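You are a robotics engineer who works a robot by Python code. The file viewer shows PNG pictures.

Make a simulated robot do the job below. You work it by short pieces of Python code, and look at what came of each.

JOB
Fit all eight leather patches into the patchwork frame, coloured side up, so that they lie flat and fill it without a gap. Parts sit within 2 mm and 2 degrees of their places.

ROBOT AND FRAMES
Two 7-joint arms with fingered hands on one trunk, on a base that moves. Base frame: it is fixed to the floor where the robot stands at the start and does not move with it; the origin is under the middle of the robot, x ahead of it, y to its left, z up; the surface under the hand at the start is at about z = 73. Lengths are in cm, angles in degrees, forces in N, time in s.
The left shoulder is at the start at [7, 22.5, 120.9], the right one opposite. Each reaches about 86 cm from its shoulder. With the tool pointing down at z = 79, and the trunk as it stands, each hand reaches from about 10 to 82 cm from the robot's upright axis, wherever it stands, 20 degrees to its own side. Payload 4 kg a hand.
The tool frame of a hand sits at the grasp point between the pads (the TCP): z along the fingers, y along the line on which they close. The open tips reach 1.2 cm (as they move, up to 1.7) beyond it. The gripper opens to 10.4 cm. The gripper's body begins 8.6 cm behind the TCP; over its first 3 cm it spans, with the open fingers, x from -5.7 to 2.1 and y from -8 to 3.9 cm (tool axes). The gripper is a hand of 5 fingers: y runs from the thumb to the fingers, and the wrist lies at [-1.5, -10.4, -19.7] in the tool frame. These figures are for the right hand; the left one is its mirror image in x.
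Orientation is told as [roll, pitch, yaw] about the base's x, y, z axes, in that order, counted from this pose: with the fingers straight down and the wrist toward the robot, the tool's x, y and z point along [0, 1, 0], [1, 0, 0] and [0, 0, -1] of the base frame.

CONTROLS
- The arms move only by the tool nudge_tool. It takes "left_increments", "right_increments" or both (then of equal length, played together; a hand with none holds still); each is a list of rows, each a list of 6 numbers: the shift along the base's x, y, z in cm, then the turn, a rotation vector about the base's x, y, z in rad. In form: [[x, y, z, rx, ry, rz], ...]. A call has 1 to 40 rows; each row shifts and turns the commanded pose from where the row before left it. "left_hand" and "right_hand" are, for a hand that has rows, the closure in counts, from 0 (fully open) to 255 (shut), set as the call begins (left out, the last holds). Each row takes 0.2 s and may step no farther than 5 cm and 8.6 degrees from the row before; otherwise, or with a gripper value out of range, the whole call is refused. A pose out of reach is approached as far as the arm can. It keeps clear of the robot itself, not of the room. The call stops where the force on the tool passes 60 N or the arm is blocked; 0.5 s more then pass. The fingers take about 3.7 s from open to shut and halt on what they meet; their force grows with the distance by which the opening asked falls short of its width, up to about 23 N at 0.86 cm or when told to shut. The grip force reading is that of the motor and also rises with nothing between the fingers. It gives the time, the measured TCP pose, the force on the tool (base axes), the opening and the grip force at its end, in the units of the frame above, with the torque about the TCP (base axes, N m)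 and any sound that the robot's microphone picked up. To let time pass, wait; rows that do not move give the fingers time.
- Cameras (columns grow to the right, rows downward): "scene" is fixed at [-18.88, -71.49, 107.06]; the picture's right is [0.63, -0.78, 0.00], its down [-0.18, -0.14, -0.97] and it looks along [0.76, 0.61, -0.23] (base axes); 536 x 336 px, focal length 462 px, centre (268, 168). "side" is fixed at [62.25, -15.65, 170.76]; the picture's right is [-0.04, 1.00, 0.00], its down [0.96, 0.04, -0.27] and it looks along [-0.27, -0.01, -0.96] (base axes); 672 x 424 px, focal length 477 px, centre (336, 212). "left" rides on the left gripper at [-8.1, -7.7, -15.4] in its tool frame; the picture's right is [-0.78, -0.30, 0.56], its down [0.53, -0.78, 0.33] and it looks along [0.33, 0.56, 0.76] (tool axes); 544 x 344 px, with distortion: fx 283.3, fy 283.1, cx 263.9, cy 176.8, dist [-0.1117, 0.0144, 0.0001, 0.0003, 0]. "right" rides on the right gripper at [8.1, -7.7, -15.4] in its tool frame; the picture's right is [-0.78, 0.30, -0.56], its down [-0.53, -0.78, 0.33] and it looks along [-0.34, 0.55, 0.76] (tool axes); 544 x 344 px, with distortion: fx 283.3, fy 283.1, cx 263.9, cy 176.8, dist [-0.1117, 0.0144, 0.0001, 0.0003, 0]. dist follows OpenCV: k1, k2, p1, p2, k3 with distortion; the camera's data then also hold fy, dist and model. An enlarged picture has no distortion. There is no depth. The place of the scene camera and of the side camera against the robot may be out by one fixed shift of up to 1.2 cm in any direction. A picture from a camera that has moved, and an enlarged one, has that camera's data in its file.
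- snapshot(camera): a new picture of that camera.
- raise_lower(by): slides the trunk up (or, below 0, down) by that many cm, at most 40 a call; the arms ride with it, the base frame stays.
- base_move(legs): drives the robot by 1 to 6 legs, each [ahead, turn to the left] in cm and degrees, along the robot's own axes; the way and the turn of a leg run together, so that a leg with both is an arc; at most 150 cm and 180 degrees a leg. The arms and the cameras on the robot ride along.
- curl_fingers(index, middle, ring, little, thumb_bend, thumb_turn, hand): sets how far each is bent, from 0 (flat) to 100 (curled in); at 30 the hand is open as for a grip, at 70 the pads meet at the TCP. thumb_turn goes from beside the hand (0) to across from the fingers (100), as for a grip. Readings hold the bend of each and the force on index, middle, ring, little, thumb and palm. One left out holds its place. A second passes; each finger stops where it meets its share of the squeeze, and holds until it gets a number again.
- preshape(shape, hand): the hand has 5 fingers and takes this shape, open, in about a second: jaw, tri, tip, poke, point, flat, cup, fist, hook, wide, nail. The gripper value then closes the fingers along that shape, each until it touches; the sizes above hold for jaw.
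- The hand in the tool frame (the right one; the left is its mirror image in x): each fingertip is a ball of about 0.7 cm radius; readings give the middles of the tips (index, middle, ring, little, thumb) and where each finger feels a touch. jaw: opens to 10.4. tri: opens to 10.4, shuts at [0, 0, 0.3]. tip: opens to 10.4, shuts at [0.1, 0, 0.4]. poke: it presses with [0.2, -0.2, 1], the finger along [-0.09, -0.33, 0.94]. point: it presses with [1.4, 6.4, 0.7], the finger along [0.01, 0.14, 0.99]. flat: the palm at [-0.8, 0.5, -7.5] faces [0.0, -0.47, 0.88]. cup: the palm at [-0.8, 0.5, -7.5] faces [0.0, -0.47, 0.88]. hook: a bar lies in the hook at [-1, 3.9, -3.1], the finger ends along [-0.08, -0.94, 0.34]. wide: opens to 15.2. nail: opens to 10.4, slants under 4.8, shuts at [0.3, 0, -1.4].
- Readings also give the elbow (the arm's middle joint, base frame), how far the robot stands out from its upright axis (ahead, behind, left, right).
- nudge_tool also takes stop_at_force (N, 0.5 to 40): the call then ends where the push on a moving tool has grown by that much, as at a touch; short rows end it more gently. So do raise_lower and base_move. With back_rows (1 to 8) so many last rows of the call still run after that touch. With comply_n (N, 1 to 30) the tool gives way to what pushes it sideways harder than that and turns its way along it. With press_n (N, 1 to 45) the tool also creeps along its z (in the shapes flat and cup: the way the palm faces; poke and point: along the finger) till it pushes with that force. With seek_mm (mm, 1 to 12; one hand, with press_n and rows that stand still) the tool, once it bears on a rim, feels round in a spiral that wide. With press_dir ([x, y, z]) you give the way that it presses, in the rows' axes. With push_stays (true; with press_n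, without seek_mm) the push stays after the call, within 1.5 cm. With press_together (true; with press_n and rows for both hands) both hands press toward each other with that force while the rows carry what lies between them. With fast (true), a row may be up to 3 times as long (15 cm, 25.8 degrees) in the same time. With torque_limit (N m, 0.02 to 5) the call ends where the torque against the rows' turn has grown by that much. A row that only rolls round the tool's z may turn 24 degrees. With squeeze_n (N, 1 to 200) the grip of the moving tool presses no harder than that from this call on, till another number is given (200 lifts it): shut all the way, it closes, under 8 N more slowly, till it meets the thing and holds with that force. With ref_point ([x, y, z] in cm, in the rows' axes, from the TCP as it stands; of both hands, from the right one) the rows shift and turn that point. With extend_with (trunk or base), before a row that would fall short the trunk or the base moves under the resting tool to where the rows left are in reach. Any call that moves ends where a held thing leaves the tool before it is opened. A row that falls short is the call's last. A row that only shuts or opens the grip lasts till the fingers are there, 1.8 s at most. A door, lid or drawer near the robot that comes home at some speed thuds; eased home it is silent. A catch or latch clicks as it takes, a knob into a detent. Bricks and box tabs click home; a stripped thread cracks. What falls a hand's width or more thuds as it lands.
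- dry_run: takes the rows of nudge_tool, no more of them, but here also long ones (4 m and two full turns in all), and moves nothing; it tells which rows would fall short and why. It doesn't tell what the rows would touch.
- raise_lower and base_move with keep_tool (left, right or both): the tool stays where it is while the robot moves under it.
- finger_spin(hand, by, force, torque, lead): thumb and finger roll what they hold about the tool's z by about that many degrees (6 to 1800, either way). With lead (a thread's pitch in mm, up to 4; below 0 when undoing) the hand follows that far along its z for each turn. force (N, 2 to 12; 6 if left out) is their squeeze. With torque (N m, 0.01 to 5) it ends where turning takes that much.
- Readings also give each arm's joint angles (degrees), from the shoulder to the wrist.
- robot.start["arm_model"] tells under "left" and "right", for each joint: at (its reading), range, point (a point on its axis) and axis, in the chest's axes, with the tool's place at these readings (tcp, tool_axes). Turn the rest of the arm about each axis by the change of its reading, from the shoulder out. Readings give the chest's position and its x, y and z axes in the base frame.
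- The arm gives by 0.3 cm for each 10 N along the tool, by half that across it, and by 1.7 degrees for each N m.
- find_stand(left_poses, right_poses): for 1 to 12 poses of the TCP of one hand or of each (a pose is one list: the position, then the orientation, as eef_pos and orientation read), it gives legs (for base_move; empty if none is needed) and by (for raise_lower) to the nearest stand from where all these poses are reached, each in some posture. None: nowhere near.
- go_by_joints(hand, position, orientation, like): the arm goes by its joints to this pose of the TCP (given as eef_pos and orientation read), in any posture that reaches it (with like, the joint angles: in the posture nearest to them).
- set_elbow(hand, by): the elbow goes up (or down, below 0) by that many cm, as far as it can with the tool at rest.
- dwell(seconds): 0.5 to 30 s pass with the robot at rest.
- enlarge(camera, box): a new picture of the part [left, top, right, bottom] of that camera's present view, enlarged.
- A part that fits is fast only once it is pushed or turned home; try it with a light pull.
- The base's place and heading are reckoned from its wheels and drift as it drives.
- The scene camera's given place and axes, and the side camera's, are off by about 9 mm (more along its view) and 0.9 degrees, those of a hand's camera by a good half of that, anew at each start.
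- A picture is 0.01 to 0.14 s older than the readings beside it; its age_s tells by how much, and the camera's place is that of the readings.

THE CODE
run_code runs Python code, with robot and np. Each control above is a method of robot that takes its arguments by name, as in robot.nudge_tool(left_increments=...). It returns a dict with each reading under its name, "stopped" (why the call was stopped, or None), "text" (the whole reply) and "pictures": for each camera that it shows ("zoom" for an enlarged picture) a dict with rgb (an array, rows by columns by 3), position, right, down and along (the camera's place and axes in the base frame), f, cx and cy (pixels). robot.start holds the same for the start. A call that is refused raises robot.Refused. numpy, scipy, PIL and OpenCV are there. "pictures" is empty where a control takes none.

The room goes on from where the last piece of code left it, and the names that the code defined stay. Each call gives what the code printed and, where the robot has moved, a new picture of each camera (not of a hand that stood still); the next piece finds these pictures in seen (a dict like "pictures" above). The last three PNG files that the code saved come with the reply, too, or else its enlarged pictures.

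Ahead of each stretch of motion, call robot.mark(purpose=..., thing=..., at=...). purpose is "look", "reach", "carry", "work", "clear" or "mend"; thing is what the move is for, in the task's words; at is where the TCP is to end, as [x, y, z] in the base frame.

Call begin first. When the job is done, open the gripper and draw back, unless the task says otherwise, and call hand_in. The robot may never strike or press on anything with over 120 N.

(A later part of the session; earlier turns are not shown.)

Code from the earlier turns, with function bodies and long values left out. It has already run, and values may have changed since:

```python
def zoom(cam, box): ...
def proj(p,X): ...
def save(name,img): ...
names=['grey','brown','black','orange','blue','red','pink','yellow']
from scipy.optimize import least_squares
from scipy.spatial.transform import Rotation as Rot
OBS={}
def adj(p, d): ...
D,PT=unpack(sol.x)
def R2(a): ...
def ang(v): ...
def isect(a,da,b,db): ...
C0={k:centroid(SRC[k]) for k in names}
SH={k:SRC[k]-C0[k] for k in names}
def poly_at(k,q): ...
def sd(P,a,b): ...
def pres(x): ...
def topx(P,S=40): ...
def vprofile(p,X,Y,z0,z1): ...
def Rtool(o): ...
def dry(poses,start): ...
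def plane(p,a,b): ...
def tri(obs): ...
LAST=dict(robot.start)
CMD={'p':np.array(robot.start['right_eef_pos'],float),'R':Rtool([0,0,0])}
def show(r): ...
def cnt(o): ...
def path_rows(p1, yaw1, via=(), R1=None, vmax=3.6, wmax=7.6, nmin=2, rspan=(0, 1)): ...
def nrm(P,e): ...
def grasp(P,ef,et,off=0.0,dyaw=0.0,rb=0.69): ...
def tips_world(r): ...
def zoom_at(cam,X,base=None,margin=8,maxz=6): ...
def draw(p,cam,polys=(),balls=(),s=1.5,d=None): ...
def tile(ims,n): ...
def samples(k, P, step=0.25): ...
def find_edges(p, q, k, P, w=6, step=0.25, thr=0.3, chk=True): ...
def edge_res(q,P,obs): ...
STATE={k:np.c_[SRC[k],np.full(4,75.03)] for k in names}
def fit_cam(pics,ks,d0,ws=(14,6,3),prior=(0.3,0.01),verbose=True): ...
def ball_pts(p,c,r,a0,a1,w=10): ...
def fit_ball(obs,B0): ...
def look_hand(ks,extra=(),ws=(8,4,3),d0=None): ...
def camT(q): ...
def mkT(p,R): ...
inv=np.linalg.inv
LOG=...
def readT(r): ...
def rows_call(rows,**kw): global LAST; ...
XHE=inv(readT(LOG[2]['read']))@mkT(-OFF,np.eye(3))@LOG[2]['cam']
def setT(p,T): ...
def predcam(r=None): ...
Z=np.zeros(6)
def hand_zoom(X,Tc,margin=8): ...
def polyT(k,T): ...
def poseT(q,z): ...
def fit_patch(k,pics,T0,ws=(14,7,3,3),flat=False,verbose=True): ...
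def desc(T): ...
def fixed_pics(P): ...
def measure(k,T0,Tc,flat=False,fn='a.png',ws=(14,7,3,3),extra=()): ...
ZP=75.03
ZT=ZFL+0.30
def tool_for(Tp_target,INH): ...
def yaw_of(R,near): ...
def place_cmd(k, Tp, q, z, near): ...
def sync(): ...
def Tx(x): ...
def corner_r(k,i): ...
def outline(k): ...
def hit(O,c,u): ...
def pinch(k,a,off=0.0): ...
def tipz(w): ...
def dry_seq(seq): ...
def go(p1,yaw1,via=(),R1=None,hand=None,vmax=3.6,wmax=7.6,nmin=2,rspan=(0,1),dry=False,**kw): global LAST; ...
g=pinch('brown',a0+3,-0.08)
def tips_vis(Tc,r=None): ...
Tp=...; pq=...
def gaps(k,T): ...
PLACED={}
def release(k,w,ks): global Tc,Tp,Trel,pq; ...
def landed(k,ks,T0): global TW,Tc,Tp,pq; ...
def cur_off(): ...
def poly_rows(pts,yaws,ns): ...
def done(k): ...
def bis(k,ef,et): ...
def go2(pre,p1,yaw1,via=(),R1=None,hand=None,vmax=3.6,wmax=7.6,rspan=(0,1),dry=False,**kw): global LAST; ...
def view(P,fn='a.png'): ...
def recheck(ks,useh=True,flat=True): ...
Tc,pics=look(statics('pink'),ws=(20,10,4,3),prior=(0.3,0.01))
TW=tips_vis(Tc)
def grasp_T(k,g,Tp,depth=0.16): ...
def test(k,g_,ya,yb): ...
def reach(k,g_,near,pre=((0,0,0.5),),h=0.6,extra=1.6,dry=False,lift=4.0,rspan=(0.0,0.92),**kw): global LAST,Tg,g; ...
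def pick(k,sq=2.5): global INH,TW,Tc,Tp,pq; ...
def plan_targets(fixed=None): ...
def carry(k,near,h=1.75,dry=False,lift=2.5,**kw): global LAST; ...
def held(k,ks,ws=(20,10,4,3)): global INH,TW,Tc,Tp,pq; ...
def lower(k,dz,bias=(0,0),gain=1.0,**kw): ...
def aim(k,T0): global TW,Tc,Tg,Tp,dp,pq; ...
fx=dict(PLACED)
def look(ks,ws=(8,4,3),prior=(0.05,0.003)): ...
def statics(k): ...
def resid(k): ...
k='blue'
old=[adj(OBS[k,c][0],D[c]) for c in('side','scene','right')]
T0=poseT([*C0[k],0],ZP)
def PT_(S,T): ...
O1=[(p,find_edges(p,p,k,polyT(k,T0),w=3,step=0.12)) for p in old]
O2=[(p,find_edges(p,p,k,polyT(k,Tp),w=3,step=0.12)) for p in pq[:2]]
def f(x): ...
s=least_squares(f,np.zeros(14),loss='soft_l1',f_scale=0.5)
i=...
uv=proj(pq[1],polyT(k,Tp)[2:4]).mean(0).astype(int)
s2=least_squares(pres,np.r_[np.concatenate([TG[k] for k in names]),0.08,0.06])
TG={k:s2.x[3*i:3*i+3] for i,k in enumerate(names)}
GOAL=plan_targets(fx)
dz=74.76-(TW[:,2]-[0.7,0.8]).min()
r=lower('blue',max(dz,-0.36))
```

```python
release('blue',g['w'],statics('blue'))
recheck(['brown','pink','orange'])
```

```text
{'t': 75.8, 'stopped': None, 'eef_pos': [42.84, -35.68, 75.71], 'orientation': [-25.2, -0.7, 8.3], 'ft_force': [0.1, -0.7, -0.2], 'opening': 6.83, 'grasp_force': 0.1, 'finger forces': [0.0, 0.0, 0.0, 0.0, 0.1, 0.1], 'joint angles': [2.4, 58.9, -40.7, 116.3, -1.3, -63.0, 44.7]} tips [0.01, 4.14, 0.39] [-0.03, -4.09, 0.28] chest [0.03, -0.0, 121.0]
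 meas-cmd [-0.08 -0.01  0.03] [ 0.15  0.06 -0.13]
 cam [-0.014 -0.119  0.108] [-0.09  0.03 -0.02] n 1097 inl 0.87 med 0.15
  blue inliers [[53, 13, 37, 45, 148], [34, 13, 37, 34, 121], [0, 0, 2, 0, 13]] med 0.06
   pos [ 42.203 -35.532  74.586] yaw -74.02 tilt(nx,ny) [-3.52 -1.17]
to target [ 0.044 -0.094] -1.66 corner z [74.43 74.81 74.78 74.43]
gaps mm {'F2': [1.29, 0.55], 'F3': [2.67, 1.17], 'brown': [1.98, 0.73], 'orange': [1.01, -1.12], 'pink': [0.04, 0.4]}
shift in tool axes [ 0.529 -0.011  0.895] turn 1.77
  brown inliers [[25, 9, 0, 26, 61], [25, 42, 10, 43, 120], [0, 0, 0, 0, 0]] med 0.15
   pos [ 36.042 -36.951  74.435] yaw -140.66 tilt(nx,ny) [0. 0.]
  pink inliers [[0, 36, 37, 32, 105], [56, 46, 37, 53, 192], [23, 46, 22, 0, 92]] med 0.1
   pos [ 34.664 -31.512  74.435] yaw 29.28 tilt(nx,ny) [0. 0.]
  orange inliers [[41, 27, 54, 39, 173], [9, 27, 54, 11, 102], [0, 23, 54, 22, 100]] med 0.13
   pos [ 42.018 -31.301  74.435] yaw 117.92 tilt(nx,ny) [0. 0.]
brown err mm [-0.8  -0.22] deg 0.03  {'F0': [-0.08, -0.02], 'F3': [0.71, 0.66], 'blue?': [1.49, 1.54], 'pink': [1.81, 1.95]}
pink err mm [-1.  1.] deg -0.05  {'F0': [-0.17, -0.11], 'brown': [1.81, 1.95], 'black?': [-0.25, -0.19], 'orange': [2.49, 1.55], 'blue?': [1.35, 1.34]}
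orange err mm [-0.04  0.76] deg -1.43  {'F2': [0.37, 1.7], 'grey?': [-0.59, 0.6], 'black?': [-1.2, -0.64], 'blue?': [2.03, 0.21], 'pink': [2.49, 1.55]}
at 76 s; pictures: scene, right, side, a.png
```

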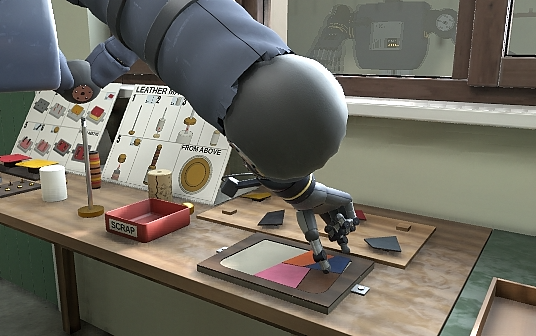

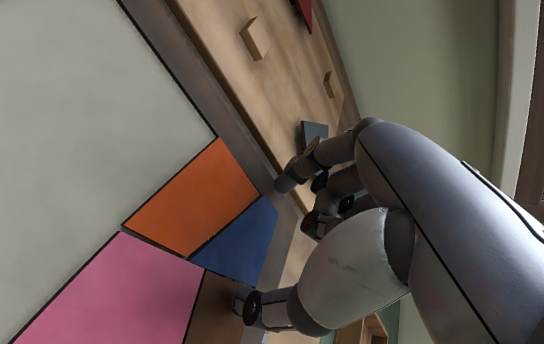

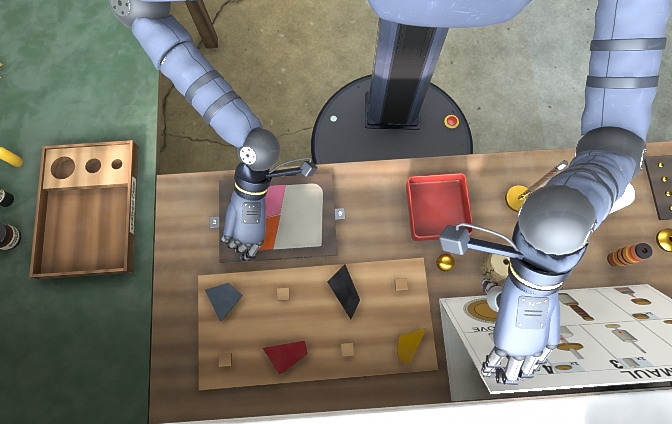

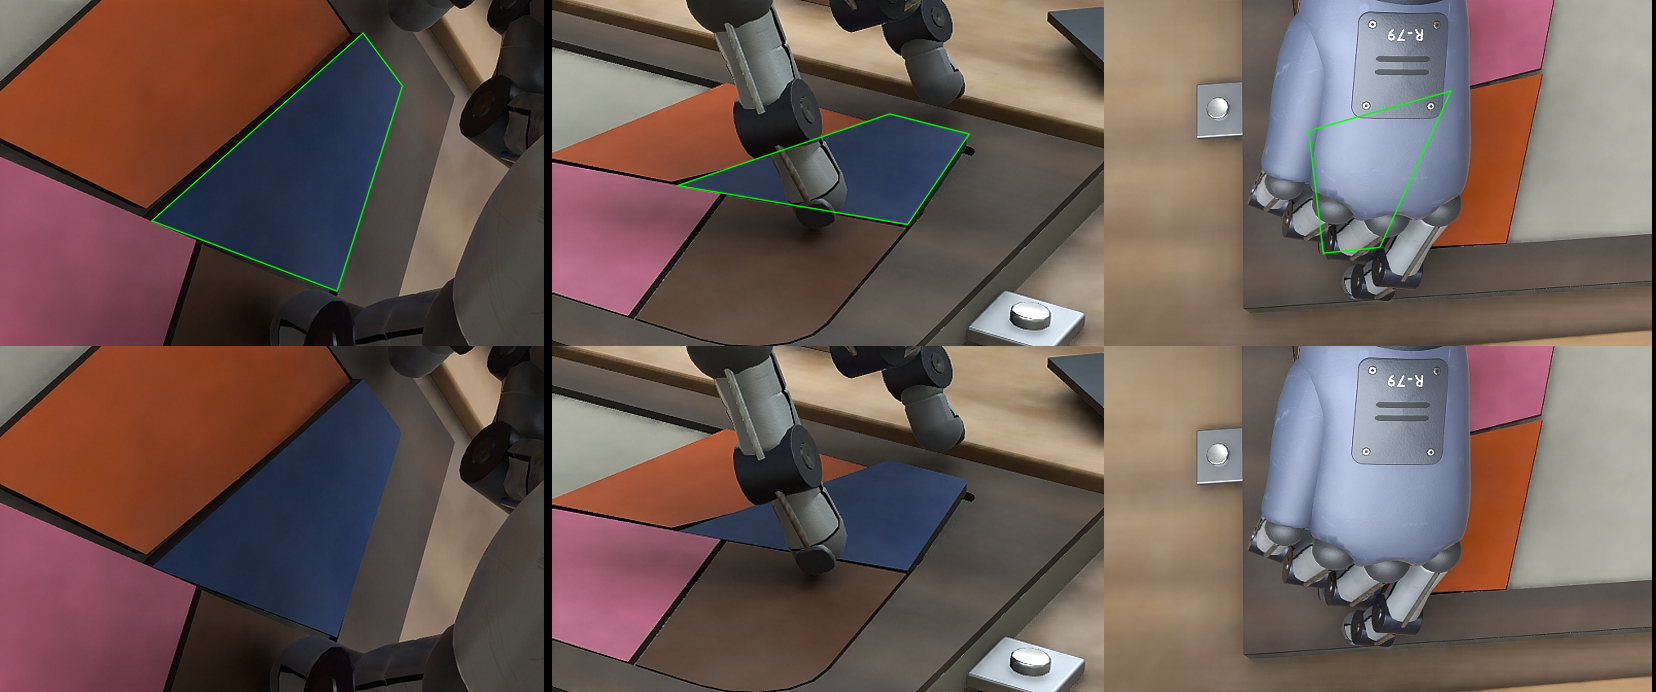

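```python
PLACED['blue']=Tp.copy();STATE['blue']=polyT('blue',Tp);print(gaps('blue',Tp))
P=polyT('blue',Tp);n=nrm(P[:,:2],0);e=(P[0]-P[1])/np.linalg.norm(P[0]-P[1]);cp=P[1]+0.9*e;print(cp,n)
R1=Rtool([0,3.5,-10.0])
low=np.r_[cp[:2]+np.array([0.1,1.0]),74.435+0.2]
pA=low-R1@np.array([0.02,3.2,1.28])-np.array([0.12,-0.04,0.2]);print(pA)
robot.mark(purpose='mend',thing='blue leather patch',at=(pA+[0,-0.8,-0.1]).tolist())
r=go2([[0,0.05,0.4]],pA,-10.0,via=[lambda p:p+[0,0,0.6],pA+[0,0,1.1],pA+[0,0,0.9]],R1=R1,hand=cnt(4.4),vmax=0.9,rspan=(0,0.85),squeeze_n=200)
landed('blue',statics('blue'),Tp);P=polyT('blue',Tp);Tt=Tc@inv(XHE)
print('tcp',Tt[:3,3],'tips',TW,'nail',Tt@[0.02,3.2,1.28,1],sd(TW[:,:2],P[0,:2],P[1,:2]))
zs=adj(zoom_at('scene',TW[0]),D['scene']);zi=hand_zoom(TW[0]-[0,0,0.4],Tc)
save('b.png',tile([draw(zs,None,[],TW[:1],d=Z,s=4)[168*4-260:168*4+260,268*4-400:268*4+400],draw(zi,None,[],TW[:1],d=Z)],2))
```

```text
{'F2': [1.29, 0.55], 'F3': [2.67, 1.17], 'brown': [2.0, 0.65], 'orange': [2.59, -1.26], 'pink': [0.04, 0.4]}
[ 44.69037542 -34.46658158  74.76111302] [0.32698276 0.9450303 ]
[ 41.59835059 -32.90520925  75.90796787]
{'t': 78.2, 'stopped': None, 'eef_pos': [41.64, -32.87, 75.88], 'orientation': [0.1, 3.4, -9.7], 'ft_force': [-0.1, -0.1, 0.4], 'opening': 4.32, 'grasp_force': 0.0, 'finger forces': [0.1, 0.1, 0.0, 0.1, 0.1, 0.0], 'joint angles': [-2.7, 60.2, -30.3, 117.0, 18.5, -58.3, 60.0]} tips [0.03, 2.86, 0.41] [-0.01, -2.86, 0.29] chest [0.03, -0.01, 121.0]
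 rows 10 meas-cmd [ 0.04  0.04 -0.03] None
 cam [0.006 0.004 0.009] [-0.05  0.06  0.07] n 1140 inl 0.97 med 0.12
  blue inliers [[39, 9, 2, 4, 62], [53, 13, 37, 45, 148], [5, 11, 11, 0, 32]] med 0.09
   pos [ 42.205 -35.531  74.584] yaw -74.02 tilt(nx,ny) [-3.51 -1.19]
to target [ 0.043 -0.096] -1.67 corner z [74.43 74.8  74.78 74.43]
gaps mm {'F2': [1.27, 0.53], 'F3': [2.69, 1.18], 'brown': [2.02, 0.67], 'orange': [2.57, -1.29], 'pink': [0.05, 0.42]}
tcp [ 41.70893269 -32.95689847  76.07103869] tips [[ 44.50360984 -33.40882512  75.4929886 ]
 [ 38.87709566 -32.47738895  75.95033394]] nail [ 44.78593963 -33.4666795   74.60442641   1.        ] [ 0.93642619 -0.02264475]
at 78 s; pictures: scene, right, side, a.png, b.png
```

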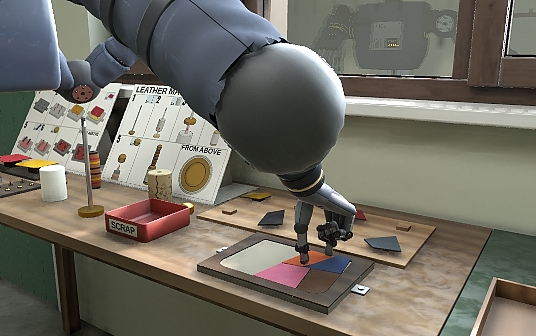

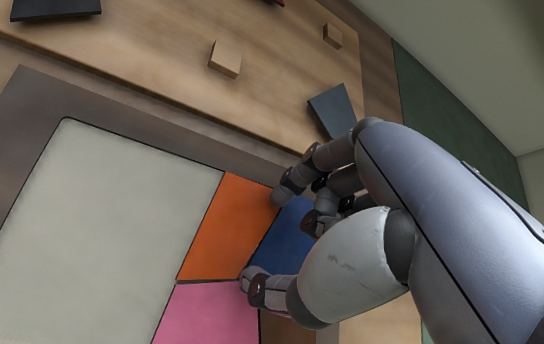

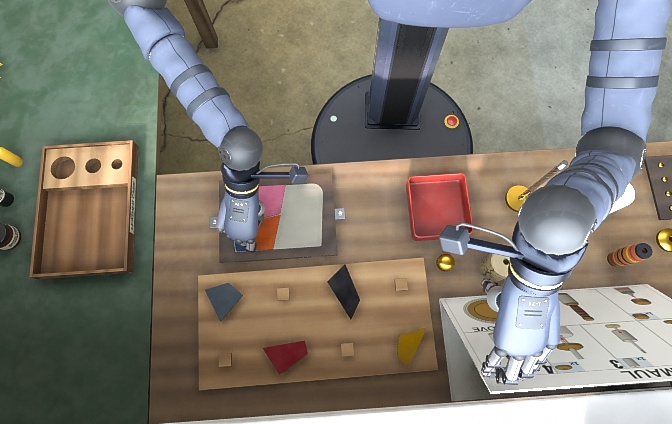

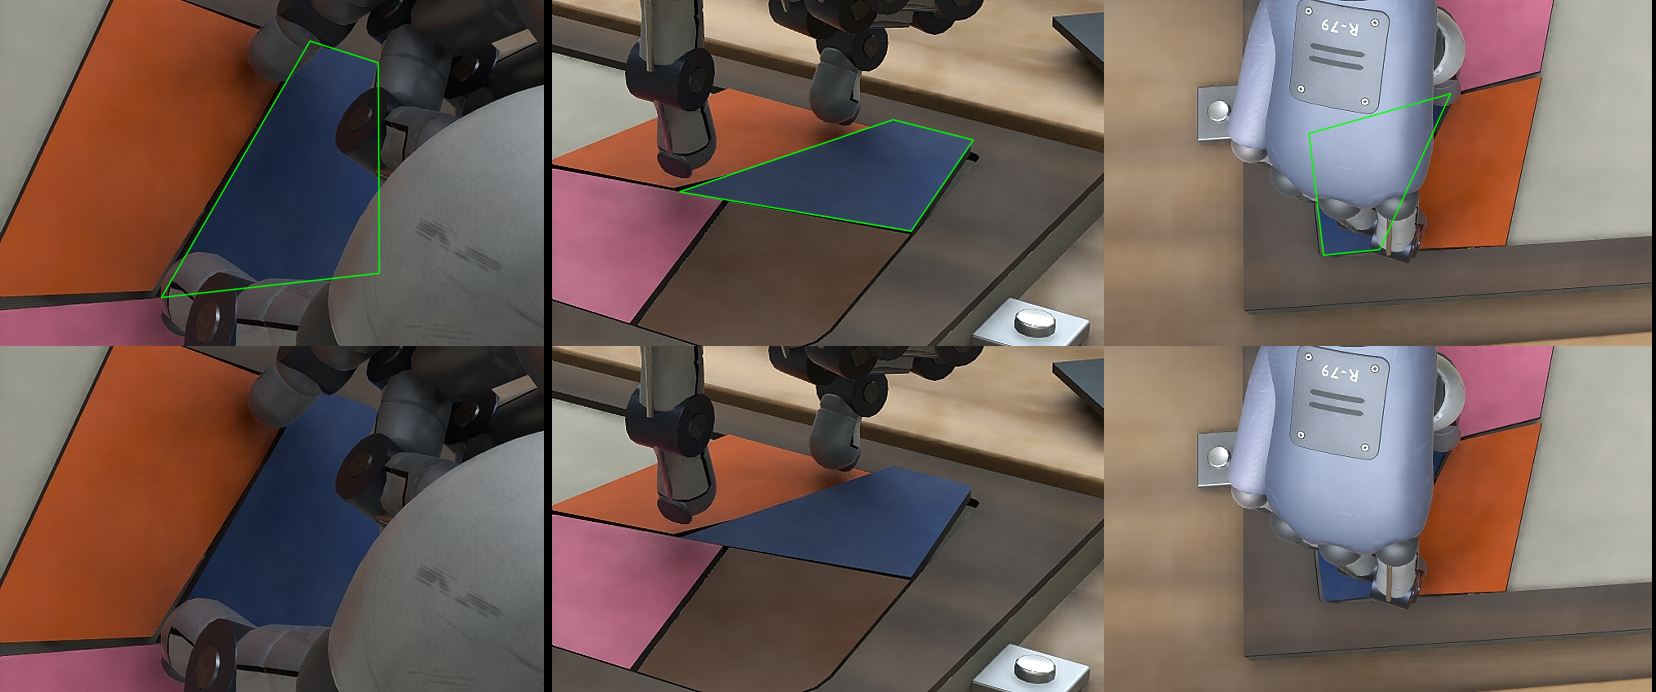

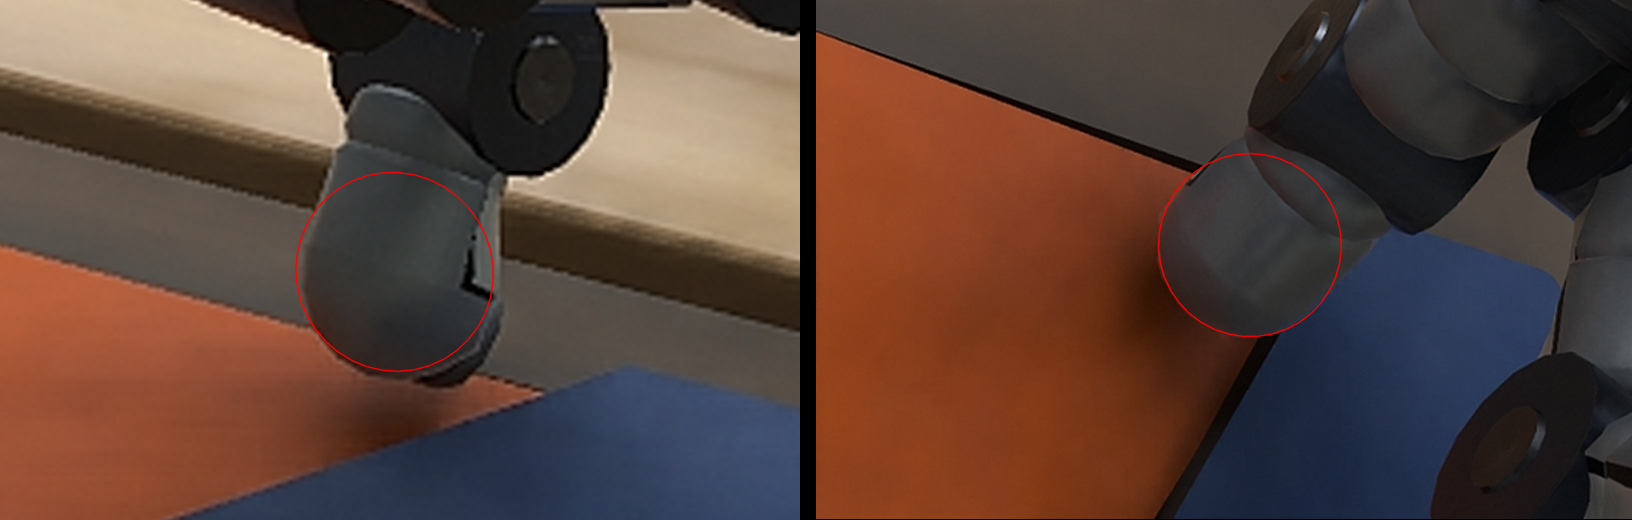

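```python
d=R2(-92)@[0.82,0]
r=rows_call([[*(d*f),z,0,0,0] for f,z in[(0.22,-0.1),(0.28,-0.07),(0.2,0),(0.15,0),(0.15,0)]]);print(r.get('right_touch'))
Tc,pics=look(['fo','fi','pink','grey','black','red'],ws=(12,4,3),prior=(0.3,0.01));Tt=Tc@inv(XHE);print('nail',Tt@[0.02,3.2,1.28,1])
landed('blue',['fo','fi','pink','grey','black','red'],poseT(GOAL['blue'],ZT))
recheck(['orange'])
```

```text
{'t': 79.7, 'stopped': None, 'eef_pos': [41.66, -33.65, 75.68], 'orientation': [0.1, 3.3, -9.6], 'ft_force': [0.2, 0.5, 0.4], 'opening': 4.34, 'grasp_force': 0.0, 'finger forces': [0.5, 0.1, 0.0, 0.1, 0.0, 0.1], 'joint angles': [-3.4, 61.3, -29.8, 116.3, 19.1, -56.6, 59.9]} tips [0.03, 2.86, 0.41] [-0.01, -2.86, 0.29] chest [0.02, -0.0, 121.0]
 meas-cmd [ 0.09  0.07 -0.06] [ 0.06 -0.21  0.39]
[[0.32, 3.08, 1.23], None, None, None, None]
 cam [0.07  0.029 0.005] [-0.11  0.09  0.09] n 819 inl 0.97 med 0.1
nail [ 44.78216418 -34.3157892   74.4405911    1.        ]
 cam [0.07  0.029 0.005] [-0.11  0.09  0.09] n 818 inl 0.97 med 0.1
  blue inliers [[44, 6, 15, 18, 89], [43, 13, 37, 40, 137], [35, 5, 5, 0, 50]] med 0.11
   pos [ 42.131 -35.694  74.435] yaw -76.20 tilt(nx,ny) [0.08 0.01]
to target [0.116 0.068] 0.52 corner z [74.44 74.43 74.43 74.44]
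gaps mm {'F2': [1.96, 2.13], 'F3': [-0.01, 0.53], 'brown': [0.0, 0.48], 'orange': [2.69, 1.53], 'pink': [0.44, 0.3]}
  orange inliers [[44, 27, 54, 34, 159], [34, 27, 36, 26, 125], [39, 27, 54, 33, 154]] med 0.16
   pos [ 42.011 -31.447  74.435] yaw 117.51 tilt(nx,ny) [0. 0.]
orange err mm [-0.11 -0.7 ] deg -1.84  {'F2': [0.49, 2.21], 'grey?': [0.72, 2.26], 'black?': [-0.07, 0.66], 'blue': [1.41, -2.96], 'pink': [2.31, 1.1]}
at 80 s; pictures: scene, right, side, a.png
```

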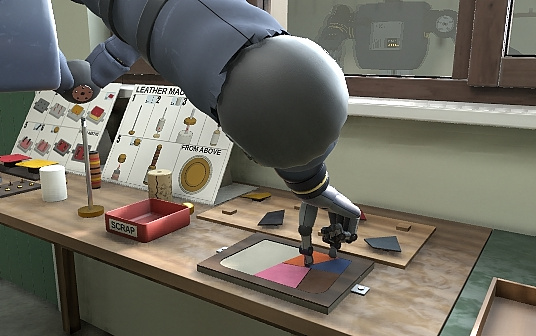

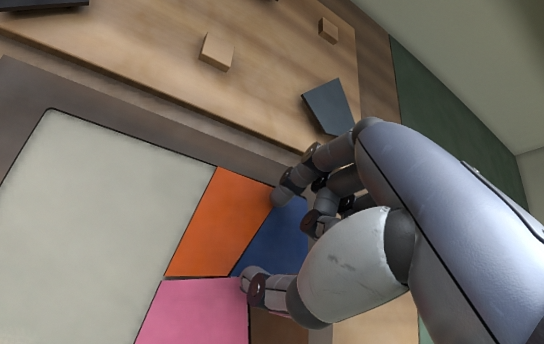

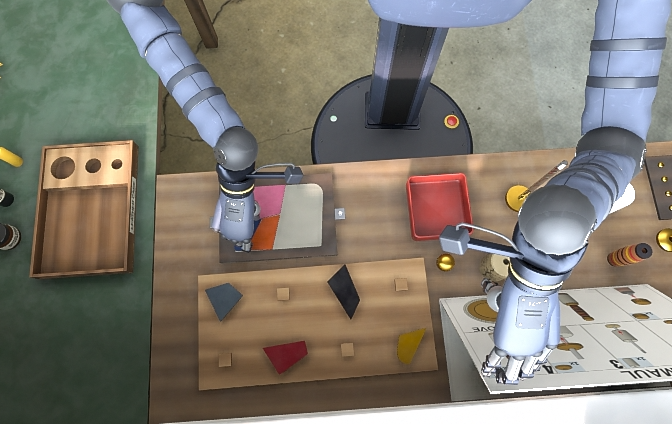

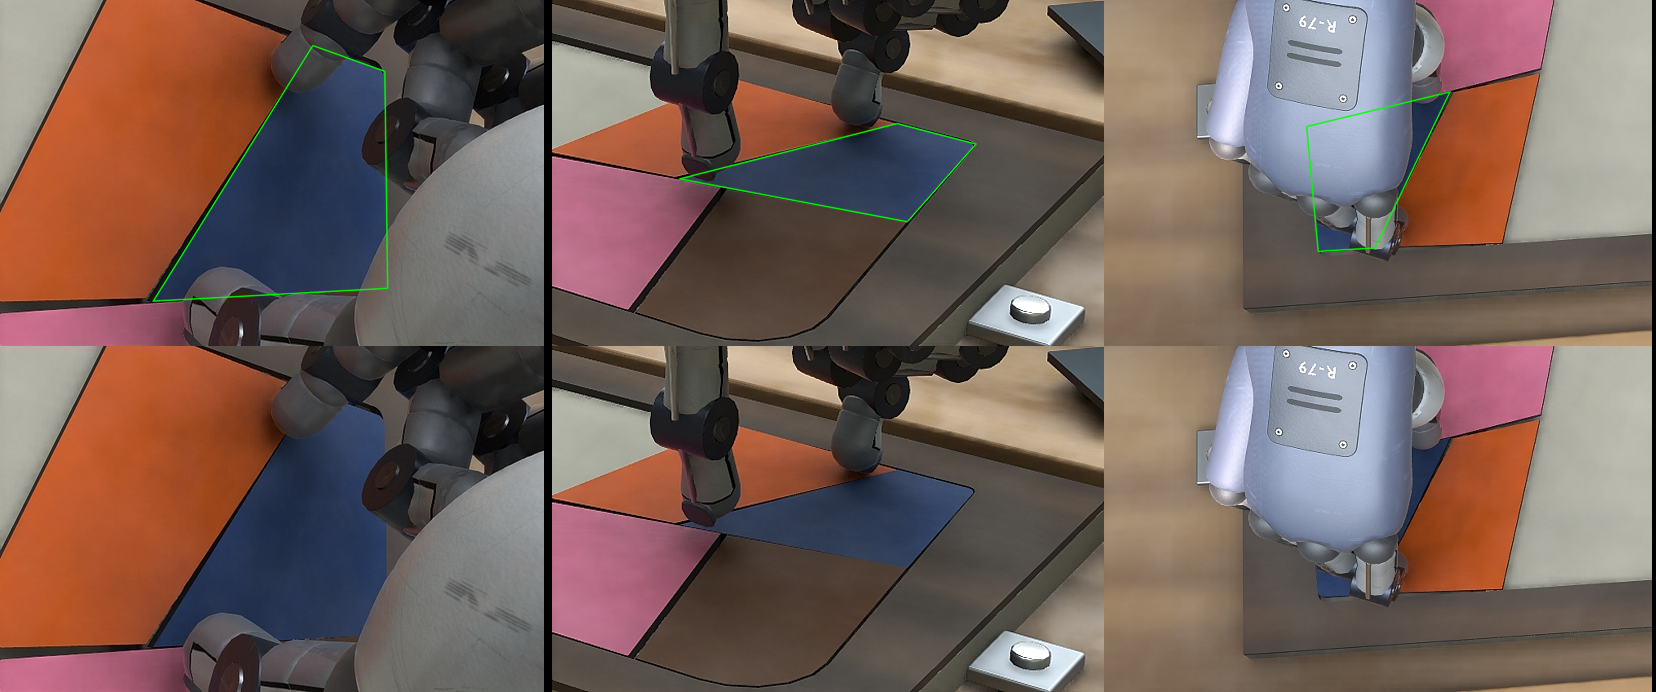

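```python
done('blue')
r=rows_call([[0.06,0.07,-0.02,0,0,0],[0.06,0.07,-0.01,0,0,0]]);print(r.get('right_touch'))
Tc,pics=look(['fo','fi','pink','grey','black','red'],ws=(12,4,3),prior=(0.3,0.01));Tt=Tc@inv(XHE);print('nail',Tt@[0.02,3.2,1.28,1])
recheck(['orange','blue'])
view(np.r_[STATE['orange'],STATE['blue']])
```

```text
{'t': 80.5, 'stopped': None, 'eef_pos': [41.83, -33.69, 75.64], 'orientation': [0.0, 3.3, -9.7], 'ft_force': [0.2, -0.5, 0.0], 'opening': 4.34, 'grasp_force': 0.0, 'finger forces': [0.7, 0.1, 0.1, 0.0, 0.0, 0.0], 'joint angles': [-3.0, 61.0, -29.9, 116.0, 19.2, -56.9, 59.6]} tips [0.03, 2.86, 0.41] [-0.01, -2.86, 0.29] chest [0.02, -0.0, 121.0]
 meas-cmd [ 0.14 -0.11 -0.07] [-0.03 -0.2   0.3 ]
[[0.34, 3.1, 1.18], None, None, None, None]
 cam [ 0.024 -0.023 -0.072] [-0.05 -0.02  0.06] n 819 inl 0.96 med 0.1
nail [ 44.96396176 -34.23736734  74.4351323    1.        ]
  orange inliers [[45, 27, 54, 33, 159], [36, 27, 37, 26, 130], [38, 27, 54, 32, 152]] med 0.15
   pos [ 42.069 -31.442  74.435] yaw 117.88 tilt(nx,ny) [0. 0.]
  blue inliers [[46, 8, 13, 3, 74], [48, 13, 37, 45, 144], [25, 7, 4, 1, 39]] med 0.11
   pos [ 42.134 -35.696  74.435] yaw -76.24 tilt(nx,ny) [0. 0.]
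orange err mm [ 0.47 -0.65] deg -1.47  {'F2': [-0.01, 1.37], 'grey?': [0.73, 1.95], 'black?': [0.1, 0.68], 'blue': [1.58, 0.41], 'pink': [2.65, 1.68]}
blue err mm [-1.13 -0.69] deg -0.56  {'F2': [1.94, 2.12], 'F3': [-0.05, 0.52], 'brown': [0.0, 0.52], 'orange': [1.58, 0.41], 'pink': [0.48, 0.34]}
at 80 s; pictures: scene, side, a.png
```

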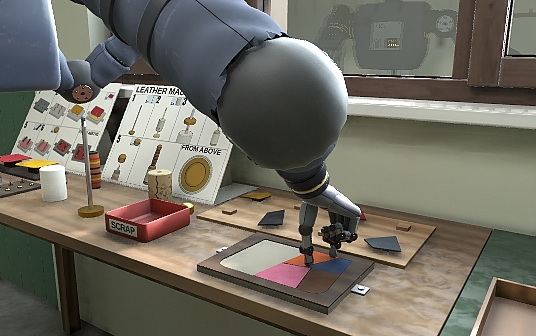

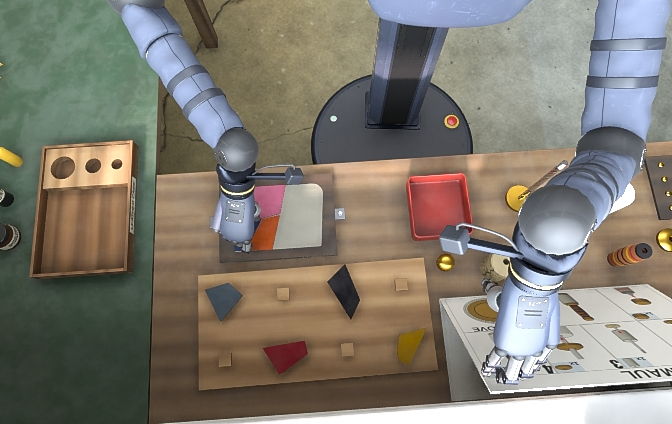

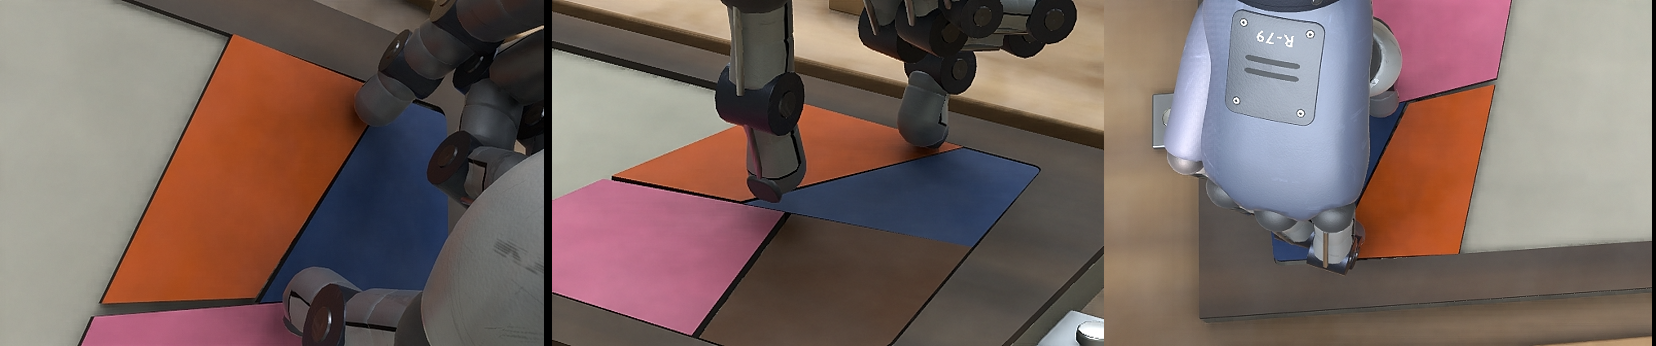

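```python
r=rows_call([[0.02,0.08,0,0,0,0],[0.02,0.08,0,0,0,0]]);print(r.get('right_touch'))
Tc,pics=look(['fo','fi','pink','grey','black','red'],ws=(12,4,3),prior=(0.3,0.01));Tt=Tc@inv(XHE);print('nail',Tt@[0.02,3.2,1.28,1])
recheck(['orange','blue'])
view(np.r_[STATE['orange'],STATE['blue']])
```

```text
{'t': 81.1, 'stopped': None, 'eef_pos': [41.85, -33.4, 75.58], 'orientation': [0.2, 3.3, -9.6], 'ft_force': [0.6, 0.6, 2.1], 'opening': 4.34, 'grasp_force': 0.0, 'finger forces': [1.6, 0.1, 0.0, 0.0, 0.0, 0.0], 'joint angles': [-2.8, 60.5, -30.1, 116.1, 18.9, -57.3, 59.6]} tips [0.03, 2.86, 0.41] [-0.01, -2.86, 0.29] chest [0.02, -0.0, 121.0]
 meas-cmd [ 0.12  0.02 -0.13] [ 0.16 -0.23  0.39]
[[0.27, 3.03, 1.22], None, None, None, None]
 cam [ 0.028 -0.047 -0.086] [-0.15  0.17  0.07] n 828 inl 0.96 med 0.1
nail [ 44.98208605 -33.99204395  74.42612067   1.        ]
  orange inliers [[45, 27, 54, 33, 159], [39, 26, 38, 27, 130], [31, 27, 24, 32, 152]] med 0.22
   pos [ 42.06  -31.25   74.435] yaw 118.51 tilt(nx,ny) [0. 0.]
  blue inliers [[45, 10, 7, 1, 64], [51, 13, 37, 45, 148], [14, 9, 6, 0, 31]] med 0.1
   pos [ 42.133 -35.696  74.435] yaw -76.25 tilt(nx,ny) [0. 0.]
orange err mm [0.38 1.27] deg -0.84  {'F2': [0.05, 0.83], 'grey?': [-0.93, -0.26], 'black?': [-1.28, -0.96], 'blue': [3.01, 2.67], 'pink': [2.64, 2.08]}
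blue err mm [-1.14 -0.69] deg -0.57  {'F2': [1.94, 2.13], 'F3': [-0.05, 0.53], 'brown': [-0.01, 0.52], 'orange': [3.01, 2.67], 'pink': [0.49, 0.34]}
at 81 s; pictures: scene, side, a.png
```

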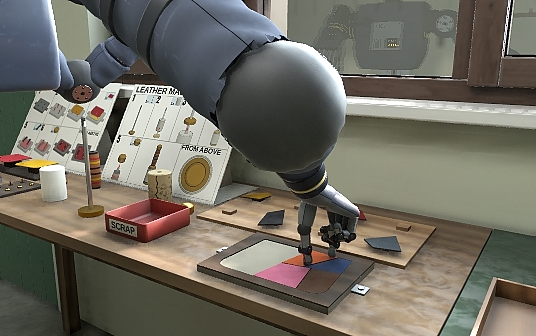

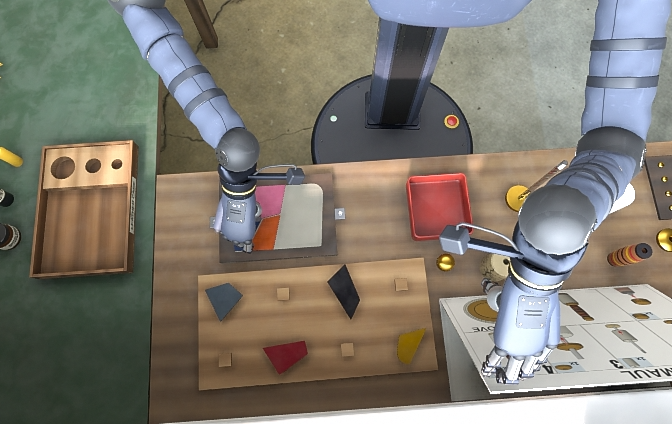

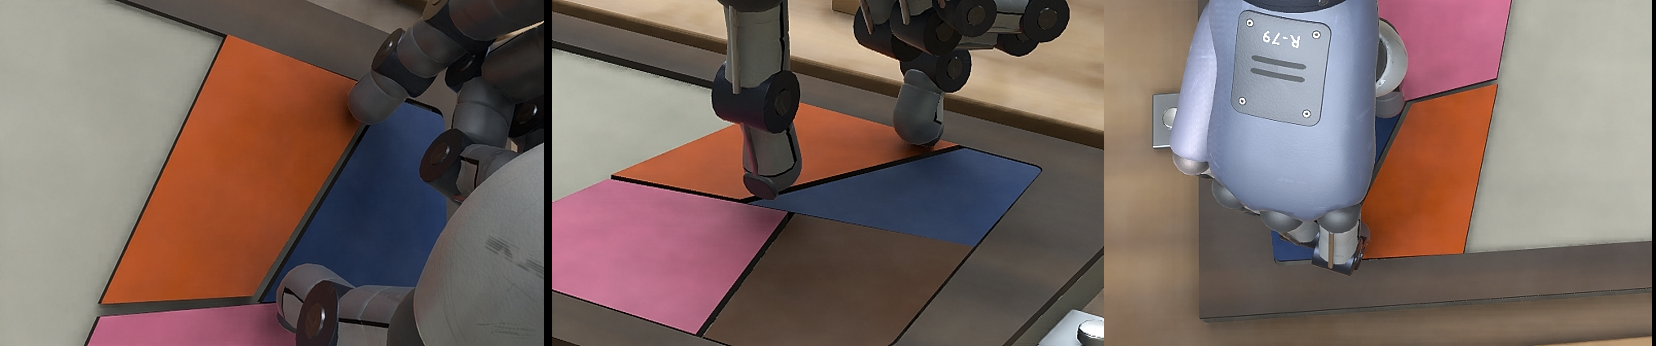

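```python
Q=poly_at('pink',TG['pink']);ye=ang(Q[2]-Q[1]);n=nrm(Q,1);u=R2(ye)@[1,0]
c=Q[1]+6.95*u+n*1.0
pA=np.r_[c,75.49]-np.array([0.12,-0.04,0.16])
robot.mark(purpose='work',thing='pink and orange leather patches',at=(pA-np.r_[n*0.55,0]).tolist())
r=go2([[0,0,0.45]],pA,ye,via=[lambda p:p+[0,0,0.6],pA+[0,0,1.3],pA+[0,0,1.0]],vmax=1.3,rspan=(0,0.9))
Tc,pics=look(statics('x'),ws=(12,4,3),prior=(0.3,0.01));Tt=Tc@inv(XHE);TW=tips_vis(Tc)
recheck(['orange','pink'])
print('tcp',Tt[:3,3],ang(Tt[:2,1]),'to nominal edge',sd(Tt[:2,3],Q[1],Q[2]),sd(TW[:,:2],Q[1],Q[2]),(TW[:,:2]-Q[1])@u,cur_off())
view(np.r_[STATE['orange'],STATE['pink'],TW])
```

```text
{'t': 83.4, 'stopped': None, 'eef_pos': [38.03, -27.57, 75.37], 'orientation': [0.2, 0.3, -6.6], 'ft_force': [0.4, -0.1, -0.4], 'opening': 4.39, 'grasp_force': 0.0, 'finger forces': [0.0, 0.1, 0.1, 0.1, 0.1, 0.0], 'joint angles': [-7.6, 56.2, -33.9, 124.1, 5.0, -61.3, 65.0]} tips [0.03, 2.86, 0.41] [0.07, -3.07, 0.29] chest [0.03, -0.01, 120.96]
 rows 9 meas-cmd [-0.11  0.16  0.04] None
 cam [ 0.026 -0.08   0.119] [-0.12  0.08  0.07] n 1129 inl 0.93 med 0.11
  orange inliers [[0, 27, 23, 0, 52], [53, 26, 53, 39, 171], [45, 0, 23, 39, 108]] med 0.09
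   pos [ 42.059 -31.243  74.435] yaw 118.44 tilt(nx,ny) [0. 0.]
  pink inliers [[0, 25, 24, 10, 59], [56, 45, 37, 53, 192], [0, 0, 0, 3, 3]] med 0.1
   pos [ 34.667 -31.51   74.435] yaw 29.31 tilt(nx,ny) [0. 0.]
orange err mm [0.37 1.34] deg -0.91  {'F2': [0.03, 0.88], 'grey?': [-1.02, -0.28], 'black?': [-1.41, -1.05], 'blue': [3.1, 2.66], 'pink': [2.69, 2.05]}
pink err mm [-0.97  1.02] deg -0.01  {'F0': [-0.12, -0.1], 'brown': [1.84, 1.94], 'black?': [-0.25, -0.23], 'orange': [2.69, 2.05], 'blue': [0.44, 0.29]}
tcp [ 38.211721   -27.69136513  75.51417335] -6.743754203830939 to nominal edge 1.0764045516351293 [1.09935733 1.15578236] [9.75172198 3.82264919] [0.07318552 0.04231337 0.18417335]
at 83 s; pictures: scene, right, side, a.png
```

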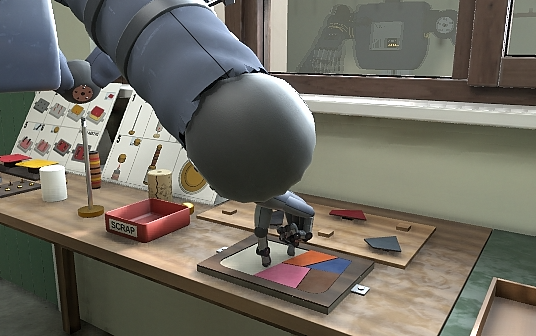

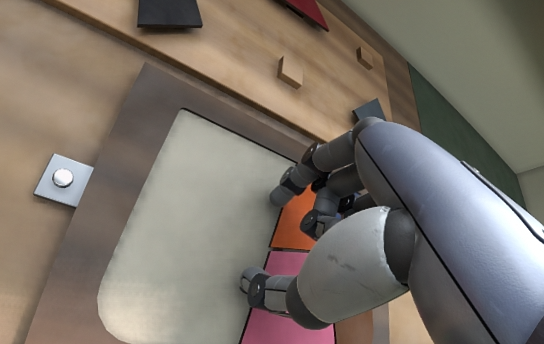

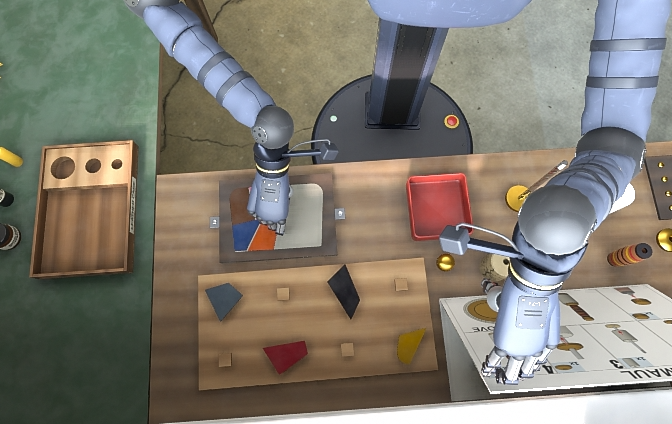

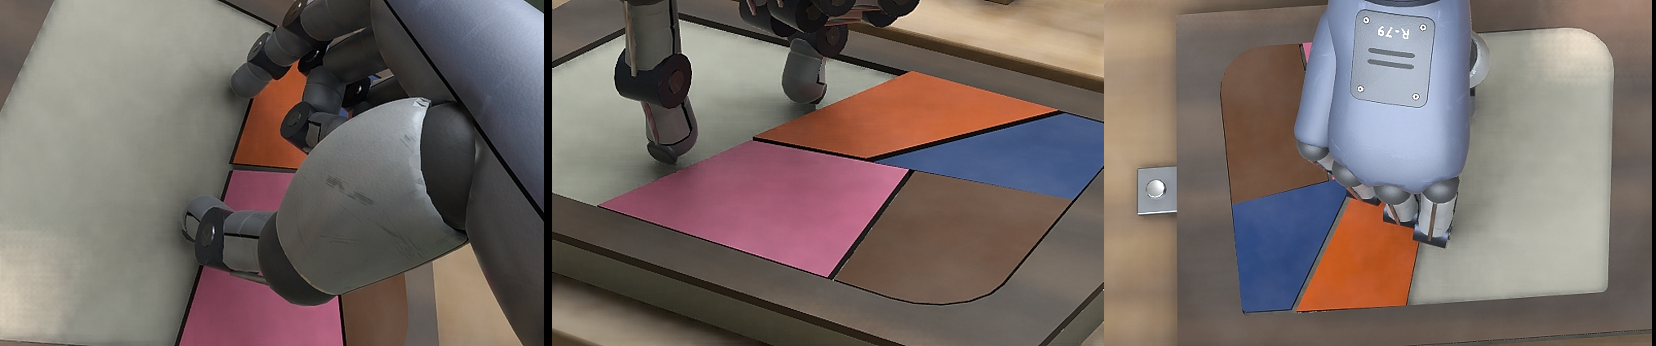

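```python
d=-n*0.66
r=rows_call([[*(d*f),z,0,0,0] for f,z in[(0.3,-0.08),(0.3,-0.04),(0.25,0),(0.15,0)]]);print(r.get('right_touch'))
Tc,pics=look(['fo','fi','grey','black','red'],ws=(12,4,3),prior=(0.3,0.01));Tt=Tc@inv(XHE);TW=tips_vis(Tc)
recheck(['orange','pink','brown','blue'])
print('tcp',Tt[:3,3],ang(Tt[:2,1]),'to nominal edge',sd(Tt[:2,3],Q[1],Q[2]),cur_off())
view(np.r_[STATE['orange'],STATE['pink'],TW])
```

```text
{'t': 84.2, 'stopped': None, 'eef_pos': [38.17, -28.37, 75.17], 'orientation': [0.2, 0.0, -6.4], 'ft_force': [0.5, 0.5, 1.2], 'opening': 4.44, 'grasp_force': 0.2, 'finger forces': [1.9, 0.0, 0.0, 0.0, 0.3, 0.0], 'joint angles': [-8.5, 57.4, -33.2, 123.7, 5.1, -59.6, 65.5]} tips [0.03, 2.86, 0.41] [0.07, -3.07, 0.29] chest [0.0, 0.02, 120.96]
 meas-cmd [ 0.11  0.02 -0.04] [ 0.2  -0.02  0.18]
[[0.31, 3.12, 1.2], None, None, None, None]
 cam [-0.057 -0.022 -0.093] [-0.14  0.06  0.15] n 890 inl 0.94 med 0.1
  orange inliers [[3, 27, 24, 2, 56], [53, 26, 49, 38, 168], [46, 0, 22, 39, 107]] med 0.13
   pos [ 42.046 -31.478  74.435] yaw 119.15 tilt(nx,ny) [0. 0.]
  pink inliers [[0, 26, 28, 10, 64], [56, 46, 37, 53, 192], [0, 0, 0, 0, 0]] med 0.17
   pos [ 34.695 -31.768  74.435] yaw 29.36 tilt(nx,ny) [0. 0.]
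  brown inliers [[0, 8, 0, 12, 20], [35, 42, 10, 53, 140], [35, 42, 10, 0, 87]] med 0.12
   pos [ 36.078 -37.005  74.435] yaw -140.69 tilt(nx,ny) [0. 0.]
  blue inliers [[3, 0, 0, 0, 3], [53, 13, 37, 45, 148], [45, 13, 37, 35, 131]] med 0.12
   pos [ 42.154 -35.692  74.435] yaw -76.13 tilt(nx,ny) [0. 0.]
orange err mm [ 0.24 -1.01] deg -0.2  {'F2': [0.58, 0.77], 'grey?': [1.58, 1.71], 'black?': [1.51, 1.58], 'blue': [0.51, 0.83], 'pink': [1.91, 1.71]}
pink err mm [-0.69 -1.57] deg 0.04  {'F0': [-0.07, -0.12], 'brown': [-0.05, -0.06], 'black?': [2.31, 2.28], 'orange': [1.91, 1.71], 'blue': [0.99, 0.86]}
brown err mm [-0.44 -0.75] deg -0.0  {'F0': [0.2, 0.3], 'F3': [0.09, 0.09], 'blue': [0.07, 0.46], 'pink': [-0.05, -0.06]}
blue err mm [-0.93 -0.65] deg -0.44  {'F2': [1.74, 1.87], 'F3': [0.01, 0.48], 'brown': [0.07, 0.46], 'orange': [0.51, 0.83], 'pink': [0.99, 0.86]}
tcp [ 38.16868269 -28.36053248  75.40348836] -6.612588814459007 to nominal edge 0.4067146270330251 [0.10580169 0.02879562 0.19348836]
at 84 s; pictures: scene, right, side, a.png
```

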